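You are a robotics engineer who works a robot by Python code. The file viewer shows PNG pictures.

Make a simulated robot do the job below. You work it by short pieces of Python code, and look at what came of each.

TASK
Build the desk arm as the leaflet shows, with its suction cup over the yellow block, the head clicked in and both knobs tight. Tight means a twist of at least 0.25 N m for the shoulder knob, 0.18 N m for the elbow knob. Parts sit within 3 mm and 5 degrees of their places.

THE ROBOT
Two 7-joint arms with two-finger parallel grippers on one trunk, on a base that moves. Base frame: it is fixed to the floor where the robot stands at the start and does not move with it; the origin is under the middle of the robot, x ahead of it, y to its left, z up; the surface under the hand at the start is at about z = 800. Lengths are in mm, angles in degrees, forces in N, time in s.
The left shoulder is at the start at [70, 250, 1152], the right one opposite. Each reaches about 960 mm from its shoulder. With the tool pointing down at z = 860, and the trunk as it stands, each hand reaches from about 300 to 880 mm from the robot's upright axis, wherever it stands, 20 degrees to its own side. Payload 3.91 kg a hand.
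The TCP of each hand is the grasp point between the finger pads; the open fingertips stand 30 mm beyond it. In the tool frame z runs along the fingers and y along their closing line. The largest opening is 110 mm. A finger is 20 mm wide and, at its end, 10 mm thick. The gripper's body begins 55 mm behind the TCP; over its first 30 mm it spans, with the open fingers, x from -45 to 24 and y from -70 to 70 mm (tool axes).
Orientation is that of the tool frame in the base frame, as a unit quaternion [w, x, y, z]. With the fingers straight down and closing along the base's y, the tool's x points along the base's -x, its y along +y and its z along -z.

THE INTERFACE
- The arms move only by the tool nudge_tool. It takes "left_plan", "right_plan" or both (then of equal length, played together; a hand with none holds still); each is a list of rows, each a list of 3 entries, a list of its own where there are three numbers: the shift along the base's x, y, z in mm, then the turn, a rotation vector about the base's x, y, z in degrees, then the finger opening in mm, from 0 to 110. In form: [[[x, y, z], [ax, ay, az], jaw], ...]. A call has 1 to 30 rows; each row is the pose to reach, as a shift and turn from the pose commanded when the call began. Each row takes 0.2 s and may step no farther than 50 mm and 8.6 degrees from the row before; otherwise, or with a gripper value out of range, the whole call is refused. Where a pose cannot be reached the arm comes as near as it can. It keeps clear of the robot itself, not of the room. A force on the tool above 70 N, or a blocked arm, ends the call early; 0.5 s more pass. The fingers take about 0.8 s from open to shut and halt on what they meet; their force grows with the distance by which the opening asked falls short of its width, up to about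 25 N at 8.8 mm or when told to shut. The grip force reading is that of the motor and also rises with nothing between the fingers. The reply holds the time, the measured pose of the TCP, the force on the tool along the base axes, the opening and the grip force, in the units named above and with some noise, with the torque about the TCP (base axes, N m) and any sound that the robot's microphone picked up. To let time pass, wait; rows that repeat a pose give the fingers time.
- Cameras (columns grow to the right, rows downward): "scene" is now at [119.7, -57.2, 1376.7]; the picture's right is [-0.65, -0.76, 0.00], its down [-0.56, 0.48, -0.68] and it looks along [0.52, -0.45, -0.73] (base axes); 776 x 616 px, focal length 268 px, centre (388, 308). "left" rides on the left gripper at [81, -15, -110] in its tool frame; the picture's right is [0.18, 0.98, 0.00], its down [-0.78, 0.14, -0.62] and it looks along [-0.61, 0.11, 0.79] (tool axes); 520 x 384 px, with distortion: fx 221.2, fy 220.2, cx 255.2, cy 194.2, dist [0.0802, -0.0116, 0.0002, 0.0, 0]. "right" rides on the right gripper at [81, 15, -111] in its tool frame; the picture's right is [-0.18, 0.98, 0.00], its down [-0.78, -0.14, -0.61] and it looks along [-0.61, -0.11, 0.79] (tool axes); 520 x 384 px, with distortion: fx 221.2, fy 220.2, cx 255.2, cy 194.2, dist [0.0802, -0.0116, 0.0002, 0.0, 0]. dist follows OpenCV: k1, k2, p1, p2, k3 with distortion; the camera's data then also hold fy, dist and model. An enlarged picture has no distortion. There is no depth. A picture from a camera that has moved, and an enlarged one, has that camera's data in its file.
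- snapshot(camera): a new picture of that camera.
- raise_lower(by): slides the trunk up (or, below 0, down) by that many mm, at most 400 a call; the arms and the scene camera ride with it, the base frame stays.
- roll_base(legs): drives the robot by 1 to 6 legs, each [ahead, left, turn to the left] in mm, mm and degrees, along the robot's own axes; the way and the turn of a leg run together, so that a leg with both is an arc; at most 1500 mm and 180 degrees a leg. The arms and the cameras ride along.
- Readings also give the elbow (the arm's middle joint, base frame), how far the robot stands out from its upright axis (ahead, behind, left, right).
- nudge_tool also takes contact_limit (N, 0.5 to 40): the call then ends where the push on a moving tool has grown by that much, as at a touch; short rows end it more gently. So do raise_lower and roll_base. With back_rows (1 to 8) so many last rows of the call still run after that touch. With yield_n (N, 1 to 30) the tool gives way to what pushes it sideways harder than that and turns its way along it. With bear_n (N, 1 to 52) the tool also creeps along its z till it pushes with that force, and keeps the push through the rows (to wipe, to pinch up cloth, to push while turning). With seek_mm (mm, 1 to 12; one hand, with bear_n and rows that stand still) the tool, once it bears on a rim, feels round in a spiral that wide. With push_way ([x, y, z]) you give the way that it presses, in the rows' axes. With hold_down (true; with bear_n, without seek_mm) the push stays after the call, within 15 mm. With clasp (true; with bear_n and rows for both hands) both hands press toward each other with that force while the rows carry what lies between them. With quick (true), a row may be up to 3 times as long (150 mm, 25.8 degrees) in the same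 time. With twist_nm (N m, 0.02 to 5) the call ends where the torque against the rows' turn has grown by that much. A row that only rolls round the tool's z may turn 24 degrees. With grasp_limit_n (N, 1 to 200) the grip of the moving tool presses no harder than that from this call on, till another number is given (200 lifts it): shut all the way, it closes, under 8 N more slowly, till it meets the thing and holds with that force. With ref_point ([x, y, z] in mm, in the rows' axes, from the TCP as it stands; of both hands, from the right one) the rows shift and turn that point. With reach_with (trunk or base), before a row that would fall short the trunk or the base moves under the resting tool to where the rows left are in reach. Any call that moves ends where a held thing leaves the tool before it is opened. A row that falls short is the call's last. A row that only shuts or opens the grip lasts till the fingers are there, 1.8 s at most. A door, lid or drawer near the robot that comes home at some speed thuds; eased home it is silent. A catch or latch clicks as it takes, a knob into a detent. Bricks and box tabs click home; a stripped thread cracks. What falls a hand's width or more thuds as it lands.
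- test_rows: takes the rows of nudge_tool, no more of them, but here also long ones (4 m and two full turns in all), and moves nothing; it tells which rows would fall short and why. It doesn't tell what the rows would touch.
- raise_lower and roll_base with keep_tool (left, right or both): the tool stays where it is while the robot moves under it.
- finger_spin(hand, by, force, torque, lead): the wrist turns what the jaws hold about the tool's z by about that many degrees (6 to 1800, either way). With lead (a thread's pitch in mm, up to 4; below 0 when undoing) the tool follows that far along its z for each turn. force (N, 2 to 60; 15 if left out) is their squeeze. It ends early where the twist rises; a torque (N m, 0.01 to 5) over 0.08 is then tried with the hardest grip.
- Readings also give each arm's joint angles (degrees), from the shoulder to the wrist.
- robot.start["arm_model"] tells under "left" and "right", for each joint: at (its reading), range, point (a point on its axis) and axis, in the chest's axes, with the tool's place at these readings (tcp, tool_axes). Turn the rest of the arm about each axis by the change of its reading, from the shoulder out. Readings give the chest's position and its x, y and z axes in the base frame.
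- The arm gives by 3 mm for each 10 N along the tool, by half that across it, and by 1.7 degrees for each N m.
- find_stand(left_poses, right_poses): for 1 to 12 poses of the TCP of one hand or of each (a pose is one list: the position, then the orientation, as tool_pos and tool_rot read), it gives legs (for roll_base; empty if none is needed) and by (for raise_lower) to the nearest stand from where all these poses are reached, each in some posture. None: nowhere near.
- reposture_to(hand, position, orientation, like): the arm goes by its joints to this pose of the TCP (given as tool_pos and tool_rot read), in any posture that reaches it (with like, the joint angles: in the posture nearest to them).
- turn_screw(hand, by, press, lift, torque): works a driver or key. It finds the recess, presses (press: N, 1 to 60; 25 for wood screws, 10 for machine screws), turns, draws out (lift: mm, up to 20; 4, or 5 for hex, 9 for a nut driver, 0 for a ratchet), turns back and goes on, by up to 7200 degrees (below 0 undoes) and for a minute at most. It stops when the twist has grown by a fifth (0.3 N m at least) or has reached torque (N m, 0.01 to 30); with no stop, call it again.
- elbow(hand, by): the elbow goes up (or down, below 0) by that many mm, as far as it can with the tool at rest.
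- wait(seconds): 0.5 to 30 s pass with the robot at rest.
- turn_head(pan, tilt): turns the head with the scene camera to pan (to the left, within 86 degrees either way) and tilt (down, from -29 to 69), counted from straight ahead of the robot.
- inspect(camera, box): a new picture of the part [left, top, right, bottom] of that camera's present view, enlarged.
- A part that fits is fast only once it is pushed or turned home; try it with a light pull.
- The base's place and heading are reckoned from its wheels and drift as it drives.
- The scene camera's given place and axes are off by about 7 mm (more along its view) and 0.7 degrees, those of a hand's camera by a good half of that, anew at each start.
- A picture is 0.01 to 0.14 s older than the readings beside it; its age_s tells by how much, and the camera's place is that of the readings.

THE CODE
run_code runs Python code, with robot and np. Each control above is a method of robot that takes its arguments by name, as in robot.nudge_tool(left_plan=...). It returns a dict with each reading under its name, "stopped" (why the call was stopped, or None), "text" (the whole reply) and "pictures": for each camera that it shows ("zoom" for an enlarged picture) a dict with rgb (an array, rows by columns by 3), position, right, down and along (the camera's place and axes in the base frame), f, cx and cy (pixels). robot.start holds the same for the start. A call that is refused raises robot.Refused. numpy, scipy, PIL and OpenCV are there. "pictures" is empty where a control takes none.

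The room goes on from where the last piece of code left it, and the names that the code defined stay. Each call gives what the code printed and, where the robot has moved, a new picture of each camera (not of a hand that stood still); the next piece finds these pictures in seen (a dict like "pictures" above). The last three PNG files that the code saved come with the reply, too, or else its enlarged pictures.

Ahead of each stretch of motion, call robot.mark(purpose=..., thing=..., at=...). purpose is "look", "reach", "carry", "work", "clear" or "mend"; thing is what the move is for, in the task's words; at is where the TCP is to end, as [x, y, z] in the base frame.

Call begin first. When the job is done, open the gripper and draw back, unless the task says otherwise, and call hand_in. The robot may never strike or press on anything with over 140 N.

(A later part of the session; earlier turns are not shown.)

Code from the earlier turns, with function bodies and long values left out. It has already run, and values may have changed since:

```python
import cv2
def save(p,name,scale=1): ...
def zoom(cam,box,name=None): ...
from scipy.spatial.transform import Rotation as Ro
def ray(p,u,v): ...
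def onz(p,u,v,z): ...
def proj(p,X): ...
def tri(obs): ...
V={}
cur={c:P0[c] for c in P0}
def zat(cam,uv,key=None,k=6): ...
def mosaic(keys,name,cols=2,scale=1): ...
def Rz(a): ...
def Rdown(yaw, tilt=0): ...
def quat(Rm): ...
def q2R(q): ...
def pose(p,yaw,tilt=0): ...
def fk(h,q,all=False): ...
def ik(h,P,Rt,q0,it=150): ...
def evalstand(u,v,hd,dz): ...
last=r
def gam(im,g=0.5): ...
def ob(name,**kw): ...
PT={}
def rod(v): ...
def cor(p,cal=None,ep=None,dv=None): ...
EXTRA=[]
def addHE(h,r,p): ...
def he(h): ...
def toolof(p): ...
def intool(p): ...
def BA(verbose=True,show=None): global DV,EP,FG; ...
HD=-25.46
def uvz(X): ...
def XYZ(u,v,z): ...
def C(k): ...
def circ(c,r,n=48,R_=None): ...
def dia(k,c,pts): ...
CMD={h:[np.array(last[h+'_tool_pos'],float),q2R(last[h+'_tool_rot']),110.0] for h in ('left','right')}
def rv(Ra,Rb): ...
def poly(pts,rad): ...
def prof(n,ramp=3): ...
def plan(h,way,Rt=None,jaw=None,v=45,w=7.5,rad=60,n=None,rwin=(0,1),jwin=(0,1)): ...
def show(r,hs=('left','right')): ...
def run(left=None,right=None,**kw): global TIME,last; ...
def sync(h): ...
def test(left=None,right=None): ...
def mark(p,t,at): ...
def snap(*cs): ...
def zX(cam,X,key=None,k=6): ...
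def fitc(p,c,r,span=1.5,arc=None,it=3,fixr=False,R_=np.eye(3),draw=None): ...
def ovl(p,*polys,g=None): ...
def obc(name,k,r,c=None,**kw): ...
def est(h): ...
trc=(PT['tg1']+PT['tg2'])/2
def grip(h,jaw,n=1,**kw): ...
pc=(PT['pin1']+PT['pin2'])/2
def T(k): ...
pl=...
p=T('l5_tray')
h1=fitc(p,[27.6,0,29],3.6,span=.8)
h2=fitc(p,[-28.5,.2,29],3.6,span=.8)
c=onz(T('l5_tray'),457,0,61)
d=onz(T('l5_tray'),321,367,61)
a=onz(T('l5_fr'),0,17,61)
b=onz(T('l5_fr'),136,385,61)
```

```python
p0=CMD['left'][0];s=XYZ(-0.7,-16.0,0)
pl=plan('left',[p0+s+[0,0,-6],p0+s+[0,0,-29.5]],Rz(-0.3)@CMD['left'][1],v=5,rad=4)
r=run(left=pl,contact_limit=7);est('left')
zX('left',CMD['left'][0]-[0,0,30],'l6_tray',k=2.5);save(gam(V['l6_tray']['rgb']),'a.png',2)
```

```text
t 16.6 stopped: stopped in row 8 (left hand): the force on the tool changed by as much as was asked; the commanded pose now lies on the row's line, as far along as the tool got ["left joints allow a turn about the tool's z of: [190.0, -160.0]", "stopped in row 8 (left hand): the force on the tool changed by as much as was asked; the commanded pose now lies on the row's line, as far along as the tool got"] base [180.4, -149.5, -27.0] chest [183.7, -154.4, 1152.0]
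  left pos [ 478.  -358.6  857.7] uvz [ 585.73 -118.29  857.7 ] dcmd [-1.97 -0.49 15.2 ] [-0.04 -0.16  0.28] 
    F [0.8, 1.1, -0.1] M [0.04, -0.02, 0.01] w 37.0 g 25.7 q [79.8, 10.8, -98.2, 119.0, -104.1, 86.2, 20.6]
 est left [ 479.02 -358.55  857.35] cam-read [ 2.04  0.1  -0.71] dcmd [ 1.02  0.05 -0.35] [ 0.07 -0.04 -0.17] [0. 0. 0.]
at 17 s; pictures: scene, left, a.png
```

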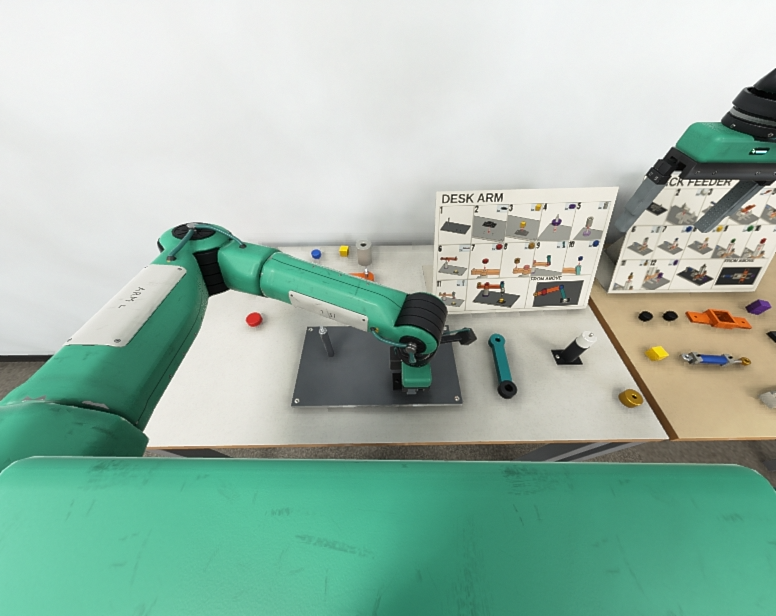

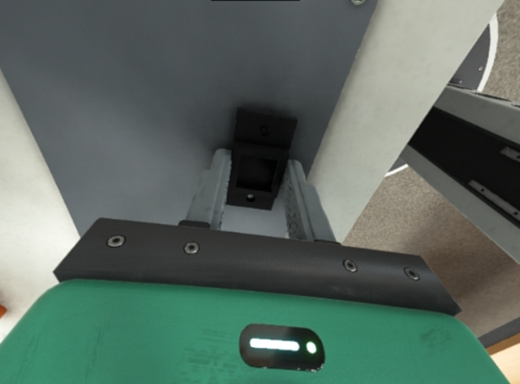

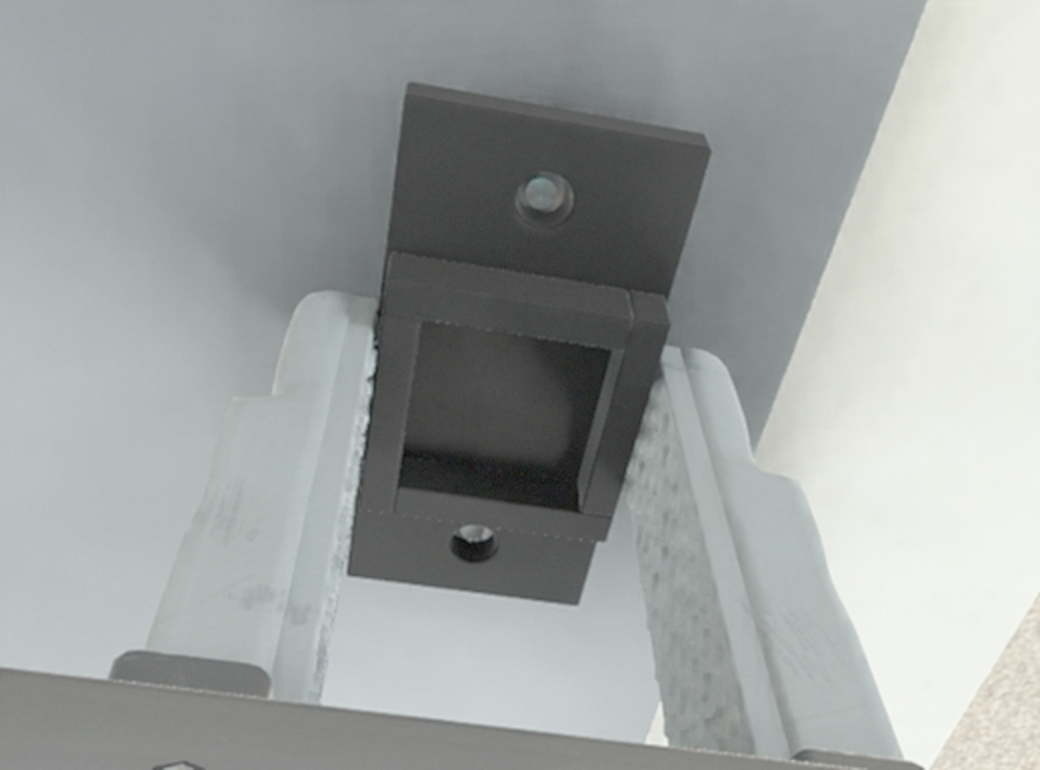

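```python
zat('left',(264,130),'l6_h1');zat('left',(250,197),'l6_h2');snap('scene');zX('scene',pc,'s6_pins');zX('left',PT['sNR'],'l6_nr')
def crop(k,uv,hw=65,s=4,g=1,im=None):
    im=V[k]['rgb'] if im is None else im
    M=np.array([[s,0,-(uv[0]-hw)*s+(s-1)/2],[0,s,-(uv[1]-hw)*s+(s-1)/2]],float)
    o=cv2.warpAffine(gam(im,g),M,(2*hw*s,2*hw*s),flags=cv2.INTER_CUBIC);cv2.putText(o,f'{k} o=({uv[0]-hw},{uv[1]-hw}) x{s}',(4,14),0,.5,(255,0,255),1);return o
save(np.hstack([crop('l6_h1',(260,192),g=.45),crop('l6_h2',(260,192),g=.45)]),'a.png');save(gam(V['s6_pins']['rgb'],.6),'b.png');save(V['l6_nr'],'c.png')
```

```text
at 17 s; pictures: a.png, b.png, c.png
```

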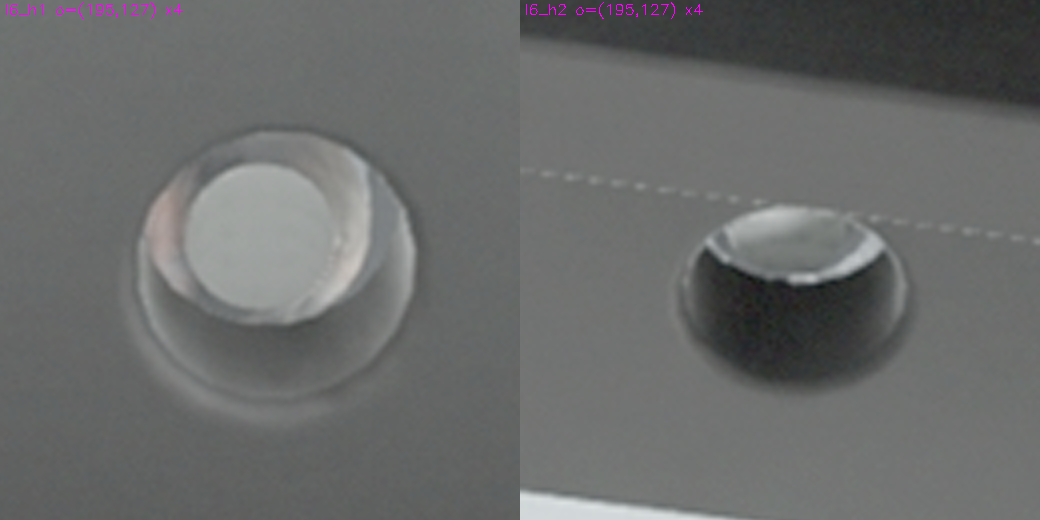

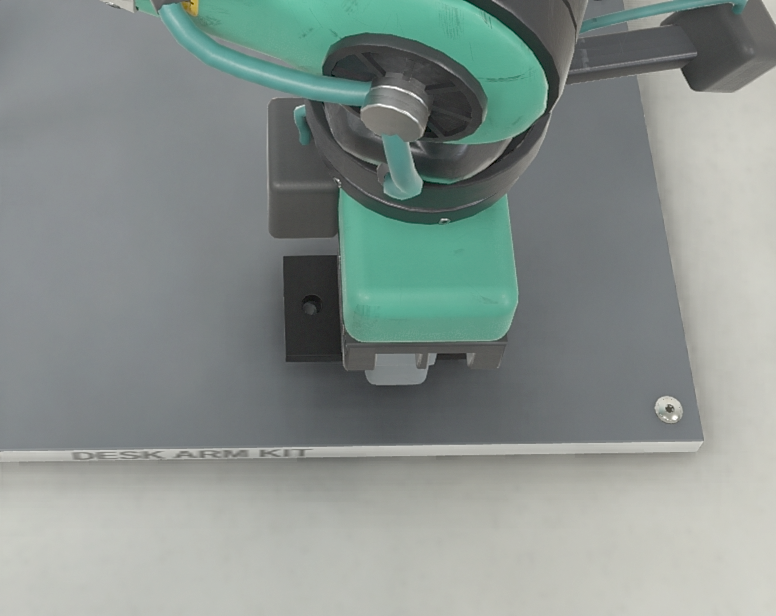

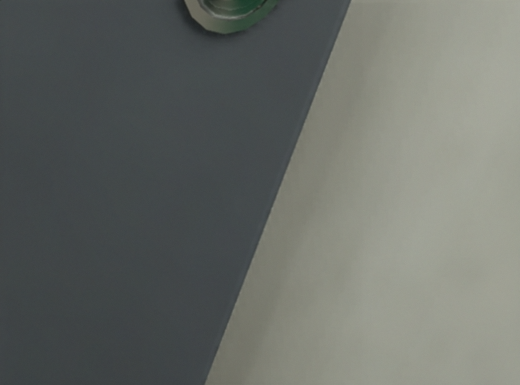

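```python
p=T('l6_h1');q=T('l6_h2')
cp=lambda u,v:(195+u/4,127+v/4)
print('hole1',fitc(p,onz(p,*cp(277,265),29.4),3.6,span=.3),'hole2',onz(q,*cp(275,293),29.4))
for z in (32,33,34): print(z,fitc(p,onz(p,*cp(260,237),z),2,span=.3),onz(q,*cp(275,226),z))
print('bottom',fitc(p,onz(p,*cp(281,193),33),3.6,span=.4,arc=(120,240),fixr=True),fitc(q,onz(q,*cp(280,200),33),3.6,span=.4,arc=(130,230),fixr=True))
print(onz(T('l6_nr'),351,0,47),onz(T('l6_nr'),205,385,47))
```

```text
hole1 (array([27.54, -0.01, 29.4 ]), np.float64(3.652502250776052), np.float64(0.020207803623628395)) hole2 [-29.01   0.2   29.4 ]
32 (array([27.27, -0.13, 32.  ]), np.float64(2.145753266145039), np.float64(0.06398351467649)) [-28.23   0.03  32.  ]
33 (array([26.9 , -0.16, 33.  ]), np.float64(2.0512300570907036), np.float64(0.0486723069913535)) [-29.01   0.14  33.  ]
34 (array([26.52,  0.09, 34.  ]), np.float64(2.174616453203116), np.float64(0.06296201835320936)) [-29.78   0.25  34.  ]
bottom (array([28.1 , -0.26, 33.  ]), 3.6, np.float64(0.06510679156895005)) (array([-27.9 ,  -0.01,  33.  ]), 3.6, np.float64(0.04062677426061878))
[97.3 45.1 47. ] [67.76 45.23 47.  ]
at 17 s; pictures: none, as the robot has not moved
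```

```python
def rows(h,shifts,turns=None,jaw=None):
    n=len(shifts);turns=[[0,0,0]]*n if turns is None else turns
    jaw=[CMD[h][2]]*n if jaw is None else (jaw if hasattr(jaw,'__len__') else [jaw]*n)
    return [[[round(float(x),3) for x in s],[round(float(x),3) for x in t],float(j)] for s,t,j in zip(shifts,turns,jaw)]
s=XYZ(0.15,0.8,0)
r=run(left=rows('left',[s+[0,0,-z] for z in (0,1,2.5,5,8,11,13,14,14.8)]),contact_limit=10);est('left')
zX('left',CMD['left'][0]-[0,0,30],'l7_tray',k=2.5);save(gam(V['l7_tray']['rgb']),'a.png',2)
```

```text
t 19.3 stopped: stopped in row 9 (left hand): the force on the tool changed by as much as was asked; the commanded pose now lies on the row's line, as far along as the tool got ["left joints allow a turn about the tool's z of: [190.0, -160.0]", "stopped in row 9 (left hand): the force on the tool changed by as much as was asked; the commanded pose now lies on the row's line, as far along as the tool got"] base [180.4, -149.5, -27.0] chest [183.6, -154.6, 1151.9]
  left pos [ 479.6 -357.6  845.7] uvz [ 586.75 -116.7   845.7 ] dcmd [1.12 0.34 2.8 ] [-0.16  0.04 -0.  ] 
    F [1.2, 0.7, 0.1] M [-0.01, -0.03, -0.01] w 37.0 g 25.2 q [78.8, 11.0, -99.2, 118.7, -105.5, 85.5, 20.4]
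 est left [ 479.66 -357.54  845.64] cam-read [ 0.13  0.13 -0.12] dcmd [ 0.06  0.06 -0.06] [ 0.08 -0.05 -0.13] [0. 0. 0.]
at 19 s; pictures: scene, left, a.png
```

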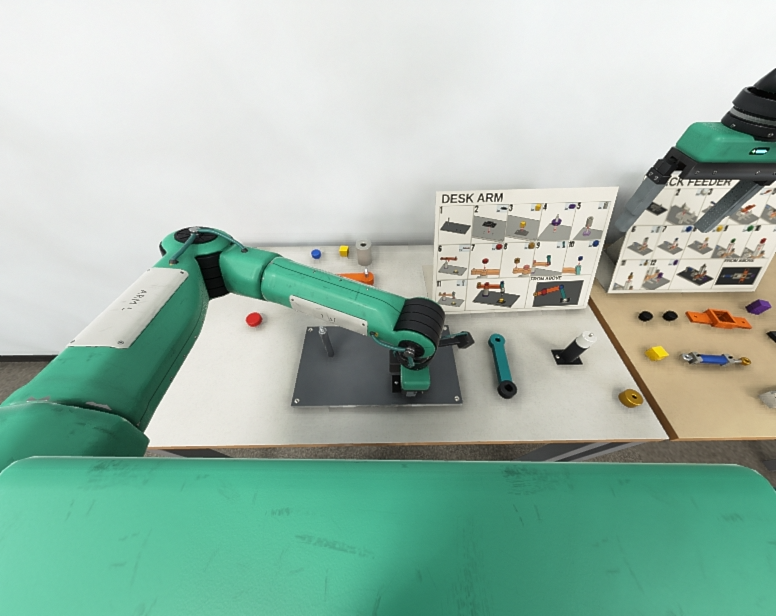

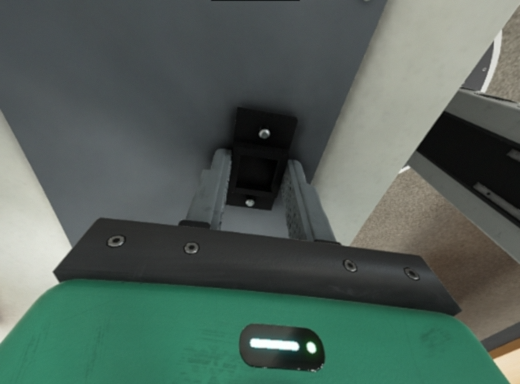

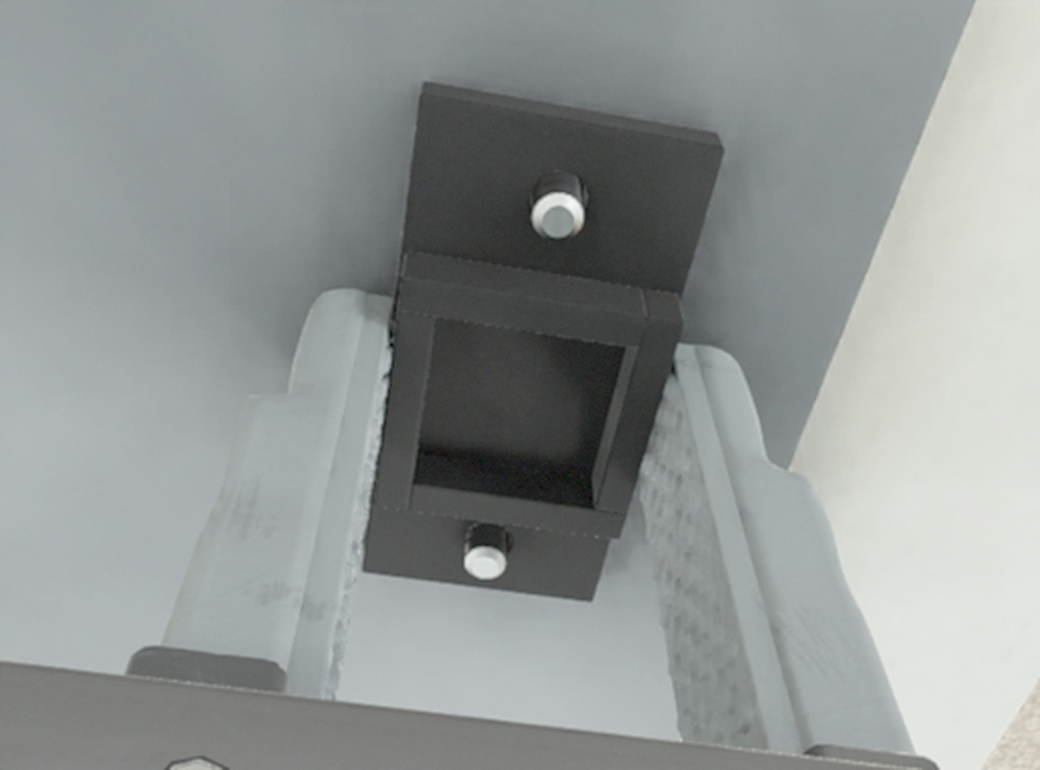

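```python
p=T('l7_tray')
print('pins',onz(p,557/2,221/2,21.5),onz(p,485/2,566/2,21.5))
print('pocket',[onz(p,u/2,v/2,21.4) for u,v in [(436,320),(626,347),(592,508),(413,483)]])
mark('clear','black tray',CMD['left'][0]+[0,0,30])
r=run(left=rows('left',[[0,0,0],[0,0,6],[0,0,18],[0,0,30]],jaw=48));P,Rm=est('left');CMD['left'][0]=P;CMD['left'][1]=Rm
zX('left',[*pc[:2],820],'l8_tray',k=3)
yc=np.mean([PT[k] for k in ('yFL','yFR','yNL','yNR')],0);print(uvz(yc))
Ry=Rdown(HD-5.5,15);yg=np.r_[yc[:2],813]-Ry@[0,0,30]+Rz(HD-5.5)@[1.5,0,0]
pre=yg-Ry@[0,0,32];print(uvz(yg),uvz(pre))
pl=plan('left',[XYZ(640,-105,925),XYZ(950,66,935),yg-Ry@[0,0,70],pre],Ry,40,rwin=(0,.88),jwin=(.2,.5),rad=60)
t=robot.test_rows(left_plan=pl)['text'];print(t,len(pl))
if t.startswith('every'):
    mark('reach','yellow block',yg);r=run(left=pl);est('left');snap('scene')
    zX('left',yc,'l9_y',k=4);zX('left',PT['sleeve'],'l9_sl',k=3);zX('left',PT['blue'],'l9_blue',k=4);zX('scene',pc,'s9_pins')
    V['l8_trayg']=dict(V['l8_tray'],rgb=gam(V['l8_tray']['rgb']))
    mosaic(['l9_y','l9_sl','l9_blue','l8_trayg'],'a.png');save(gam(V['s9_pins']['rgb'],.6),'b.png')
```

```text
pins [27.79 -0.55 21.5 ] [-27.87  -0.37  21.5 ]
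pocket [array([ 12.  , -13.26,  21.4 ]), array([12.45, 11.8 , 21.4 ]), array([-14.19,  13.19,  21.4 ]), array([-14.27, -13.03,  21.4 ])]
t 20.7 stopped: None ["left joints allow a turn about the tool's z of: [190.0, -160.0]"] base [180.4, -149.5, -27.0] chest [183.6, -154.6, 1152.0]
  left pos [ 480.2 -355.6  875. ] uvz [ 586.43 -114.64  875.  ] dcmd [ 0.6  2.  -0.7] [ 0.16 -0.04 -0.1 ] 
    F [-1.6, 0.1, 0.8] M [0.0, 0.02, -0.02] w 48.1 g 0.1 q [81.1, 11.2, -96.5, 120.0, -102.1, 87.4, 20.8]
 est left [ 480.36 -355.91  874.75] cam-read [ 0.31 -0.63 -0.51] dcmd [ 0.76  1.69 -0.95] [ 0.11  0.03 -0.16] [ 0.16 -0.04 -0.1 ]
[1030.04   63.6   824.61]
[1023.81   64.2   841.98] [1015.56   65.    872.89]
every row is in reach 18
t 24.8 stopped: None ["left joints allow a turn about the tool's z of: [30.0, -320.0]"] base [180.4, -149.5, -27.0] chest [183.7, -154.9, 1152.6]
  left pos [ 944.5 -379.6  874. ] uvz [1015.96   63.29  874.  ] dcmd [-0.38 -1.71  1.11] [ 0.19 -0.07  0.11] 
    F [0.4, 0.5, 0.3] M [0.01, 0.0, 0.0] w 39.3 g 0.0 q [85.3, 21.2, -96.2, 63.4, -100.6, 69.5, -139.0]
 est left [ 944.6  -380.43  873.49] cam-read [ 0.2  -1.65 -1.02] dcmd [-0.28 -2.54  0.6 ] [ 0.26 -0.18  0.05] [ 0.19 -0.07  0.11]
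at 25 s; pictures: scene, left, a.png, b.png
```

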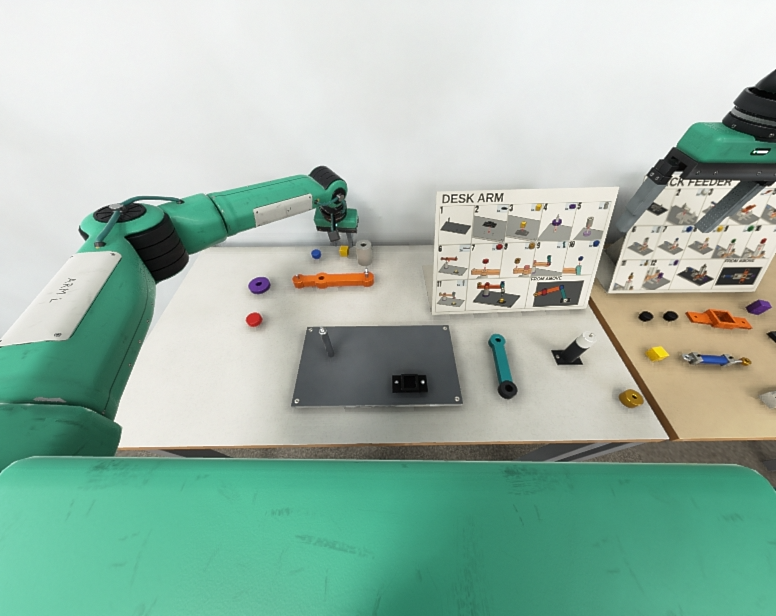

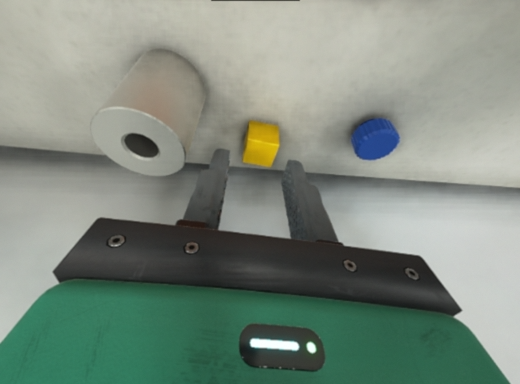

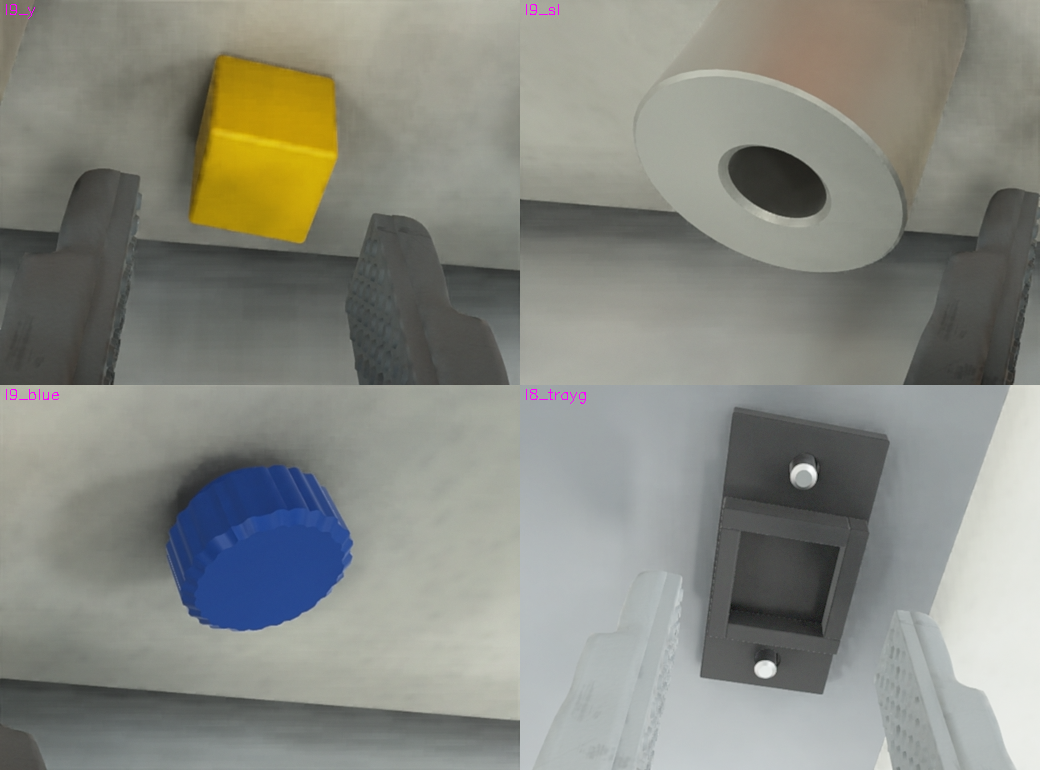

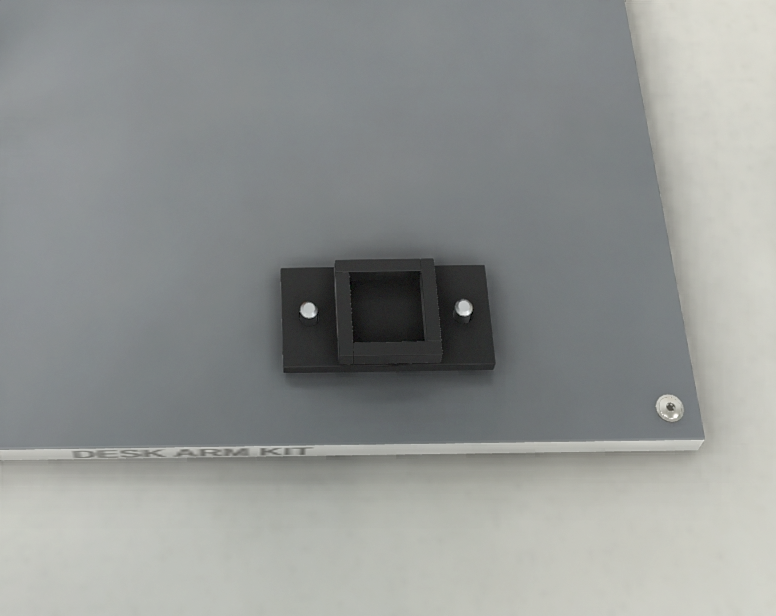

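```python
ob('pin2',l8_tray=(283.5,93.5),s9_pins=(464,307));ob('pin1',l8_tray=(245,286),s9_pins=(308.5,309.5));ob('sNR',s9_pins=(670.5,407))
ob('yFR',l9_y=(189,222));ob('yFL',l9_y=(304,244));ob('yNR',l9_y=(209,130));ob('yNL',l9_y=(339,153))
obc('sleeve','l9_sl',9.5,c=onz(C('l9_sl'),256,186,866),span=.6)
obc('blue','l9_blue',14.5,c=onz(C('l9_blue'),270,188,820),span=1.5)
EXTRA.append(lambda D,cal:np.array([(D['pin1'][2]-824.2)/.7,(D['th1'][2]-D['pin1'][2]+20)/.3,(np.linalg.norm(D['pin1']-D['pin2'])-56)/.15]))
BA(False,['pin1','pin2','post','sFL','yFL','yFR','yNL','yNR','sleeve','blue','purple','red','orH','orE','orT']);print(DV[('left',9)])
Q=np.array([onz(C('l9_y'),u,v,824.3) for u,v in [(189,222),(304,244),(339,153),(209,130)]]);print([uvz(q) for q in Q],np.linalg.norm(Q-np.roll(Q,1,0),axis=1))
print([uvz(onz(C('l9_y'),u,v,800.3)) for u,v in [(217,53),(334,75)]])
mosaic(['l9_sl*','l9_blue*'],'a.png')
```

```text
sleeve l9_sl [ 897.71 -429.94  866.  ] d 18.95 e 0.05 [255.72 188.7 ]
blue l9_blue [ 982.66 -301.53  820.  ] d 29.68 e 0.22 [264.59 188.92]
scene [  2.18  -2.21 -11.08   0.16  -0.18  -0.44] [1.16 1.09 0.79 0.09 0.1  0.07]
left [-1.07 -1.24  2.56  0.34 -0.11  0.26] [0.32 0.43 0.64 0.13 0.1  0.07]
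right [ 1.53 -2.19  0.07  0.17 -0.02  0.04] [0.31 0.43 0.64 0.12 0.09 0.08]
ep [ 2.19 -2.32  0.61] fg [ 9.83  0.91 29.96] [0.09 0.2  0.38] cost 40.329366723148574
rms 0.4654399964402214 [] finger [ 0.2  0.2  0.6  2.2 -2.   0.  -0.2  1.   0.4  0.6 -1.   0.  -0.2  0.2 -0.  -1.2 -0.8 -0.8  0.8 -0.8  1.  -0.8]
blue [ 983.78 -301.33  819.61] uv 1017.8 150.8 [1.09 0.52 1.15]
orE [ 813.14 -401.94  853.43] uv 907.0 -13.4 [0.64 0.43 0.83]
orH [ 864.3  -282.82  823.81] uv 901.9 116.2 [0.73 0.45 0.86]
orT [ 891.99 -222.59  838.8 ] uv 901.0 182.5 [0.77 0.49 0.88]
pin1 [ 491.91 -332.36  824.19] uv 587.0 -88.6 [0.4  0.44 0.56]
pin2 [ 467.79 -382.85  824.26] uv 586.9 -144.6 [0.38 0.44 0.61]
post [ 625.48 -227.68  927.72] uv 662.6 63.3 [1.22 0.51 1.51]
purple [ 931.7  -115.01  812.93] uv 890.7 296.7 [1.13 0.78 1.36]
red [807.42 -81.99 820.26] uv 764.3 273.1 [0.75 0.56 1.01]
sFL [ 713.53 -203.89  812.9 ] uv 731.9 122.6 [0.57 0.42 0.71]
sleeve [ 898.16 -430.48  865.69] uv 996.0 -2.6 [0.67 0.5  0.81]
yFL [ 973.38 -381.5   825.47] uv 1042.9 74.0 [1.51 0.62 1.63]
yFR [ 961.38 -402.61  823.75] uv 1041.1 49.8 [1.28 0.69 1.48]
yNL [ 954.34 -368.5   823.26] uv 1020.1 77.5 [1.48 0.56 1.79]
yNR [ 941.02 -389.5   823.58] uv 1017.1 52.9 [1.19 0.63 1.55]
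[ 0.02  0.28 -0.26 -0.02  0.    0.03]
[array([1040.41,   49.76,  824.3 ]), array([1044.1 ,   74.06,  824.3 ]), array([1019.31,   77.45,  824.3 ]), array([1016.51,   52.8 ,  824.3 ])] [24.09 24.58 25.02 24.81]
[array([1016.35,   52.95,  800.3 ]), array([1019.09,   77.07,  800.3 ])]
at 25 s; pictures: a.png
```

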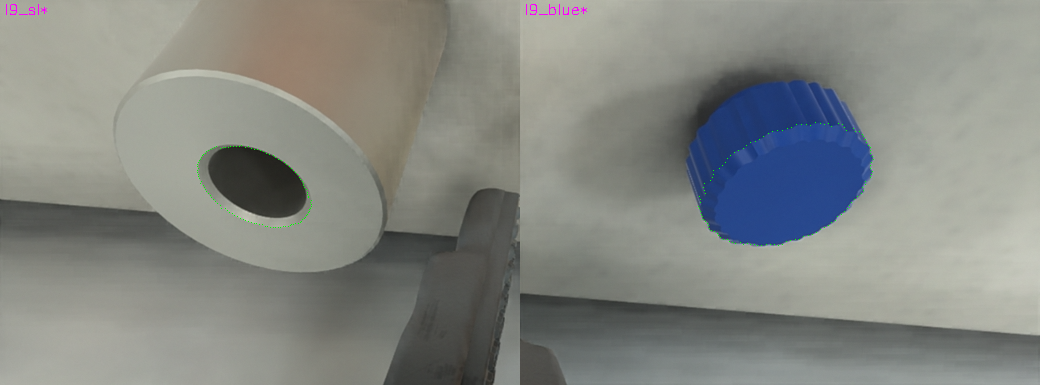

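```python
CMD['left'][0]=toolof(cur['left'])[0]*.75+.25*np.array(last['left_tool_pos'])
yc=Q.mean(0);Ry=Rdown(HD-7.4,15);yg=np.r_[yc[:2],813.3]-Ry@[0,0,30]+Rz(HD-7.4)@[1.5,0,0]
r=run(left=plan('left',[yg],Ry,v=10),contact_limit=10)
if not r['stopped']:
    grip('left',0,2);est('left');zX('left',yc,'l11_y',k=3);save(V['l11_y'],'a.png',2)
```

```text
t 26.9 stopped: None ["left joints allow a turn about the tool's z of: [20.0, -320.0]"] base [180.4, -149.5, -27.0] chest [183.7, -154.9, 1152.6]
  left pos [ 952.5 -381.4  842.1] uvz [1023.96   65.1   842.1 ] dcmd [ 0.41  0.66 -0.18] [ 0.02 -0.22  0.18] 
    F [-1.0, -0.1, -0.8] M [-0.02, 0.02, 0.01] w 39.3 g 0.1 q [82.7, 20.1, -96.5, 60.0, -100.9, 66.4, -142.7]
t 27.7 stopped: None ["left joints allow a turn about the tool's z of: [20.0, -320.0]"] base [180.4, -149.5, -27.0] chest [183.7, -154.9, 1152.6]
  left pos [ 952.8 -381.3  842.1] uvz [1024.18   65.32  842.1 ] dcmd [ 0.71  0.76 -0.18] [ 0.02 -0.22  0.18] 
    F [0.0, 1.2, -0.5] M [-0.01, -0.01, 0.03] w 24.1 g 25.6 q [82.7, 20.1, -96.5, 59.9, -100.9, 66.5, -142.7]
 est left [ 952.47 -380.62  842.07] cam-read [-0.66  1.36 -0.07] dcmd [ 0.38  1.44 -0.21] [ 0.16 -0.17  0.18] [ 0.02 -0.22  0.18]
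at 28 s; pictures: scene, left, a.png
```

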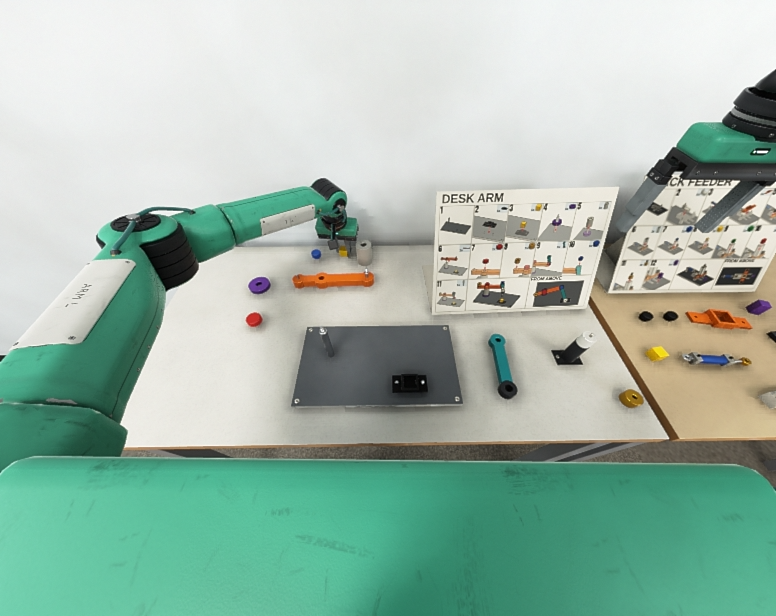

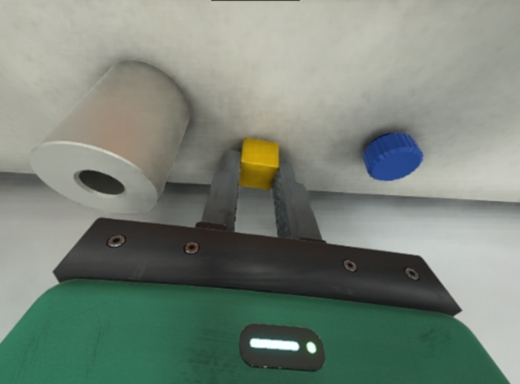

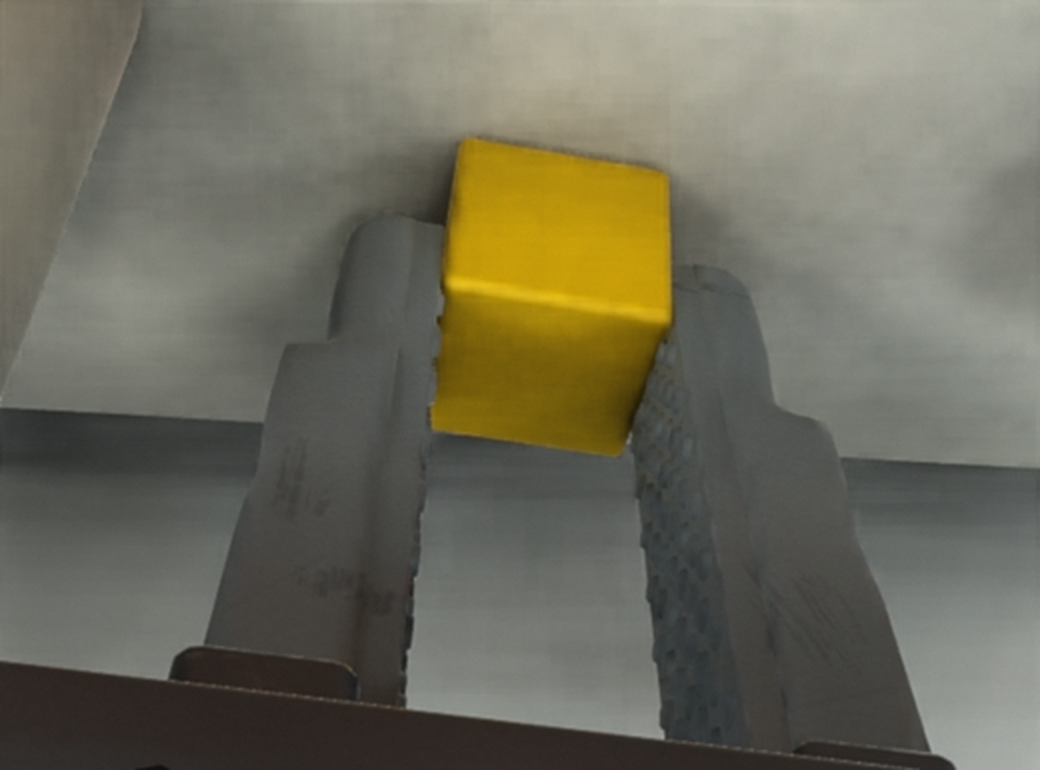

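```python
def Lv(k,h=None,Rm=None):
    # hand view in base-aligned axes with origin at the TCP
    p=T(k);Rm=CMD[V[k]['cam']][1] if Rm is None else Rm
    return dict(p,position=Rm@p['position'],right=Rm@p['right'],down=Rm@p['down'],along=Rm@p['along'])
Rp=Rdown(HD,15);p=Lv('l11_y',Rm=Rp)
Qt=np.array([uvz(onz(p,u/2,v/2,824.3-842.1)) for u,v in [(429,432),(623,458),(673,319),(441,283)]]);Qb=np.array([uvz(onz(p,u/2,v/2,800.3-842.1)) for u,v in [(460,136),(670,171)]]);print(Qt,Qt.mean(0),Qb)
yp=XYZ(587-Qt.mean(0)[0],-116.6,858.1)
p0=CMD['left'][0]
pl=plan('left',[p0+XYZ(-14,3,92),XYZ(640,-112,925),yp+XYZ(6,0,24)],Rp,rwin=(.15,.9),rad=45)
t=robot.test_rows(left_plan=pl)['text'];print(t,len(pl))
if t.startswith('every'):
    mark('carry','yellow block into the tray',yp);r=run(left=pl);est('left');snap('scene')
    zX('left',[*pc[:2],835],'l12_y',k=4);save(gam(V['l12_y']['rgb']),'a.png',2);zX('scene',pc,'s12_pins');save(gam(V['s12_pins']['rgb'],.6),'b.png')
```

```text
[[ 18.66 -11.13 -17.8 ]
 [ 18.34  12.52 -17.8 ]
 [ -6.02  12.43 -17.8 ]
 [ -6.03 -12.58 -17.8 ]] [  6.24   0.31 -17.8 ] [[ -6.31 -12.46 -41.8 ]
 [ -6.32  12.49 -41.8 ]]
every row is in reach 16
t 31.3 stopped: None ["left joints allow a turn about the tool's z of: [120.0, -240.0]"] base [180.4, -149.5, -27.0] chest [182.9, -155.2, 1153.8]
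  left pos [ 478.4 -355.5  886. ] uvz [ 584.76 -115.32  886.  ] dcmd [-1.25  2.01  3.9 ] [ 0.1  -0.12 -0.29] 
    F [0.9, -0.7, 0.9] M [-0.02, -0.01, -0.01] w 24.1 g 24.5 q [86.8, 7.0, -102.3, 125.6, -113.1, 89.6, -58.2]
 est left [ 478.36 -355.53  885.03] cam-read [-0.08 -0.06 -1.94] dcmd [-1.3   1.98  2.93] [ 0.16 -0.17 -0.26] [ 0.1  -0.12 -0.29]
at 31 s; pictures: scene, left, a.png, b.png
```

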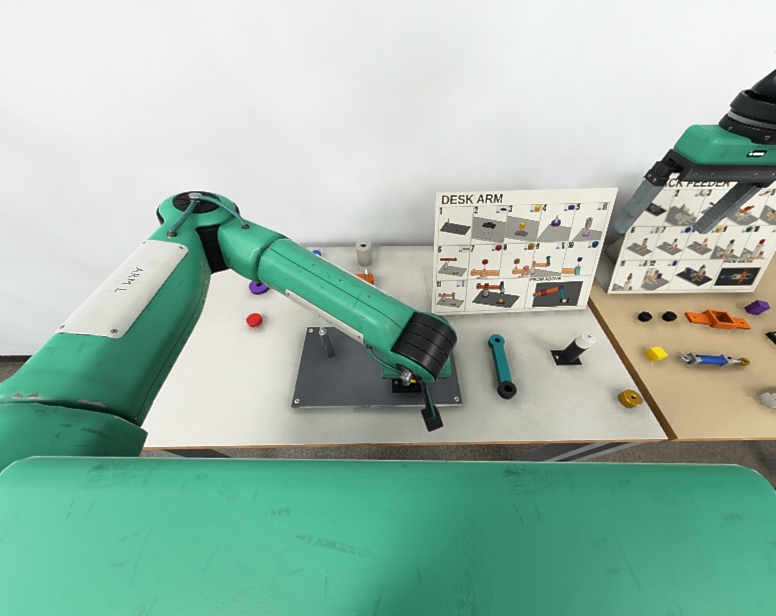

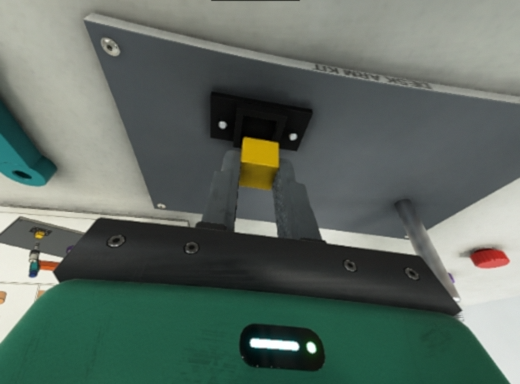

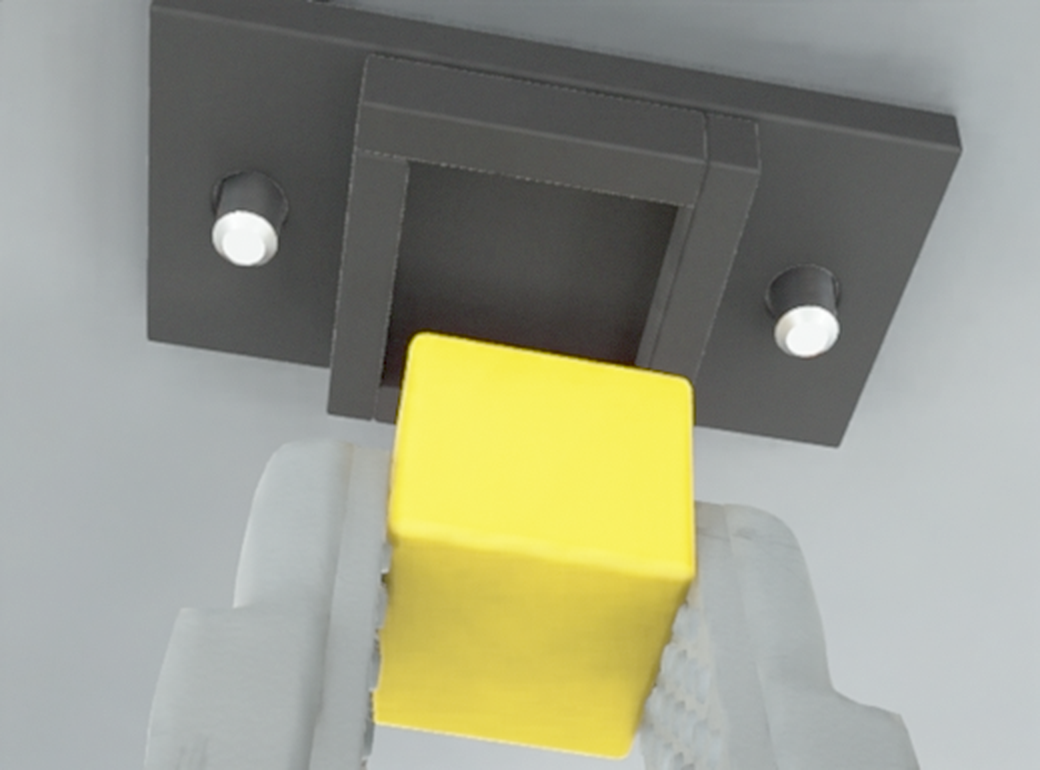

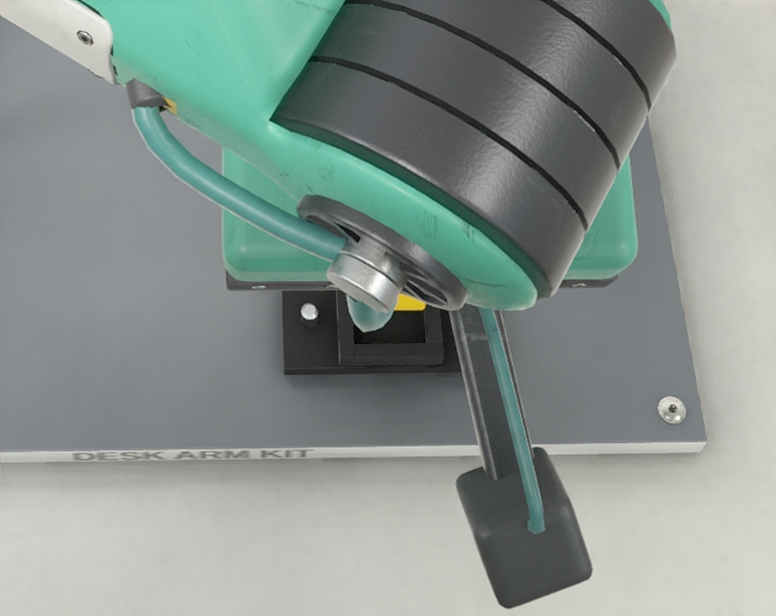

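```python
zX('left',PT['sNR'],'l12_nr');zX('left',PT['sFR'],'l12_fr');zX('left',PT['post']-[0,0,15],'l12_post');zX('left',PT['post']-[0,0,105],'l12_pb')
mosaic(['l12_nr','l12_fr','l12_post','l12_pb'],'a.png')
Rm=Ro.from_matrix([toolof(cur['left'])[1],q2R(last['left_tool_rot'])]).mean().as_matrix()
p=Lv('l12_y',Rm=Rm)
for z in (-60.5,-61.3,-62):
    a=uvz(onz(p,243/2,243/2,z));b=uvz(onz(p,806/2,336/2,z));print(a,b,np.linalg.norm(a-b),[uvz(onz(p,u/2,v/2,z))[:2] for u,v in [(409,161),(694,209),(379,387)]])
print([uvz(onz(p,u/2,v/2,-41.8)) for u,v in [(411,328),(692,376)]],[uvz(onz(p,u/2,v/2,-17.8)) for u,v in [(371,722),(629,760)]])
```

```text
[  1.2  -29.07 -60.5 ] [  1.23  26.45 -60.5 ] 55.51720115844164 [array([-10.57, -14.53]), array([-10.65,  12.09]), array([ 15.98, -14.39])]
[  1.79 -29.14 -61.3 ] [  1.83  26.68 -61.3 ] 55.8256750478659 [array([-10.05, -14.52]), array([-10.13,  12.24]), array([ 16.65, -14.39])]
[  2.31 -29.21 -62.  ] [  2.34  26.88 -62.  ] 56.09558970111213 [array([ -9.59, -14.52]), array([-9.67, 12.38]), array([ 17.24, -14.39])]
[array([ -6.79, -12.48, -41.8 ]), array([ -6.5 ,  12.53, -41.8 ])] [array([ 17.91, -11.25, -17.8 ]), array([ 18.26,  12.37, -17.8 ])]
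at 31 s; pictures: a.png
```

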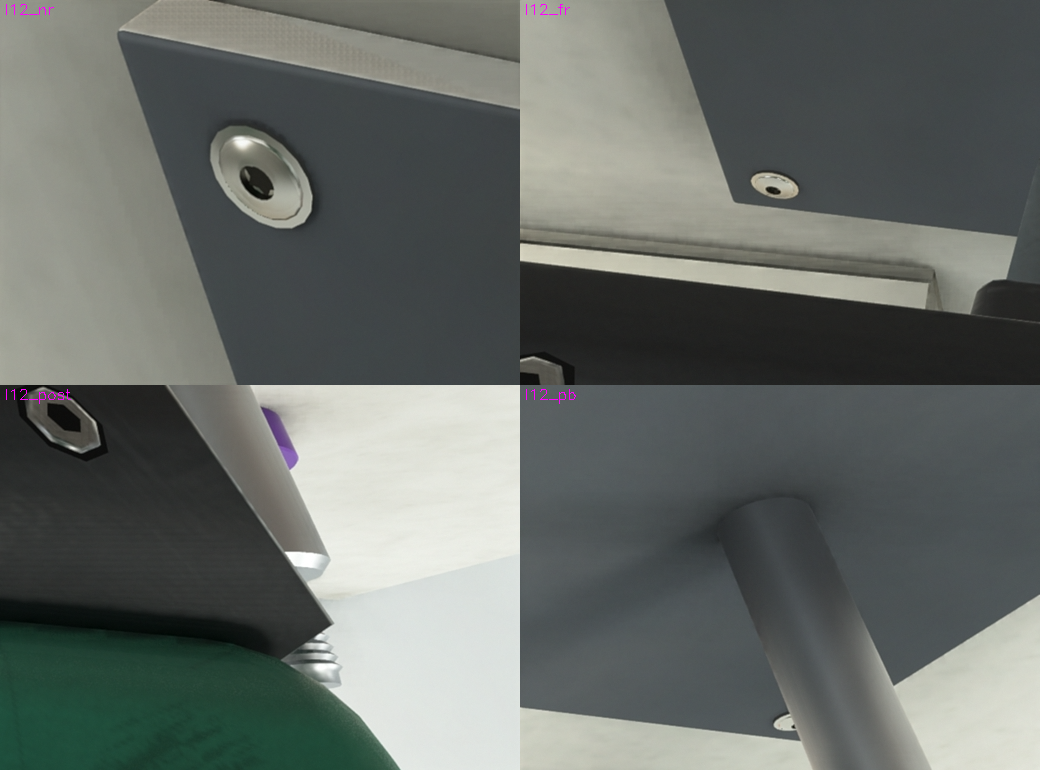

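```python
ob('pin2',l12_y=(121.5,121.5));ob('pin1',l12_y=(403,168));ob('sNR',l12_nr=(257,182));ob('sFR',l12_fr=(253,190))
CMD['left'][0]=np.array([478.6,-355.8,885.4]);p0=CMD['left'][0];s=XYZ(-2.25,-1.2,0)
r=run(left=rows('left',[s*.5+[0,0,-2],s+[0,0,-6]]+[s+[0,0,-z] for z in (10,14,17,20,23,25.5,27.5,28.8)]),contact_limit=10);est('left')
zX('left',[*pc[:2],830],'l13_y',k=4);save(gam(V['l13_y']['rgb'],.6),'a.png',2)
```

```text
t 33.2 stopped: stopped in row 7 (left hand): the force on the tool changed by as much as was asked; the commanded pose now lies on the row's line, as far along as the tool got ["left joints allow a turn about the tool's z of: [120.0, -240.0]", "stopped in row 7 (left hand): the force on the tool changed by as much as was asked; the commanded pose now lies on the row's line, as far along as the tool got"] base [180.4, -149.5, -27.0] chest [183.0, -155.2, 1153.6]
  left pos [ 475.5 -356.5  868.3] uvz [ 582.57 -117.47  868.3 ] dcmd [-0.55 -0.58 11.7 ] [-0.12  0.06 -0.08] 
    F [1.0, 0.2, 0.1] M [0.0, -0.02, 0.0] w 23.7 g 24.7 q [85.3, 6.5, -104.1, 124.8, -115.3, 88.7, -57.8]
 est left [ 475.74 -356.58  867.69] cam-read [ 0.49 -0.16 -1.23] dcmd [ 0.24 -0.08 -0.61] [ 0.23 -0.11 -0.08] [0. 0. 0.]
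at 33 s; pictures: scene, left, a.png
```

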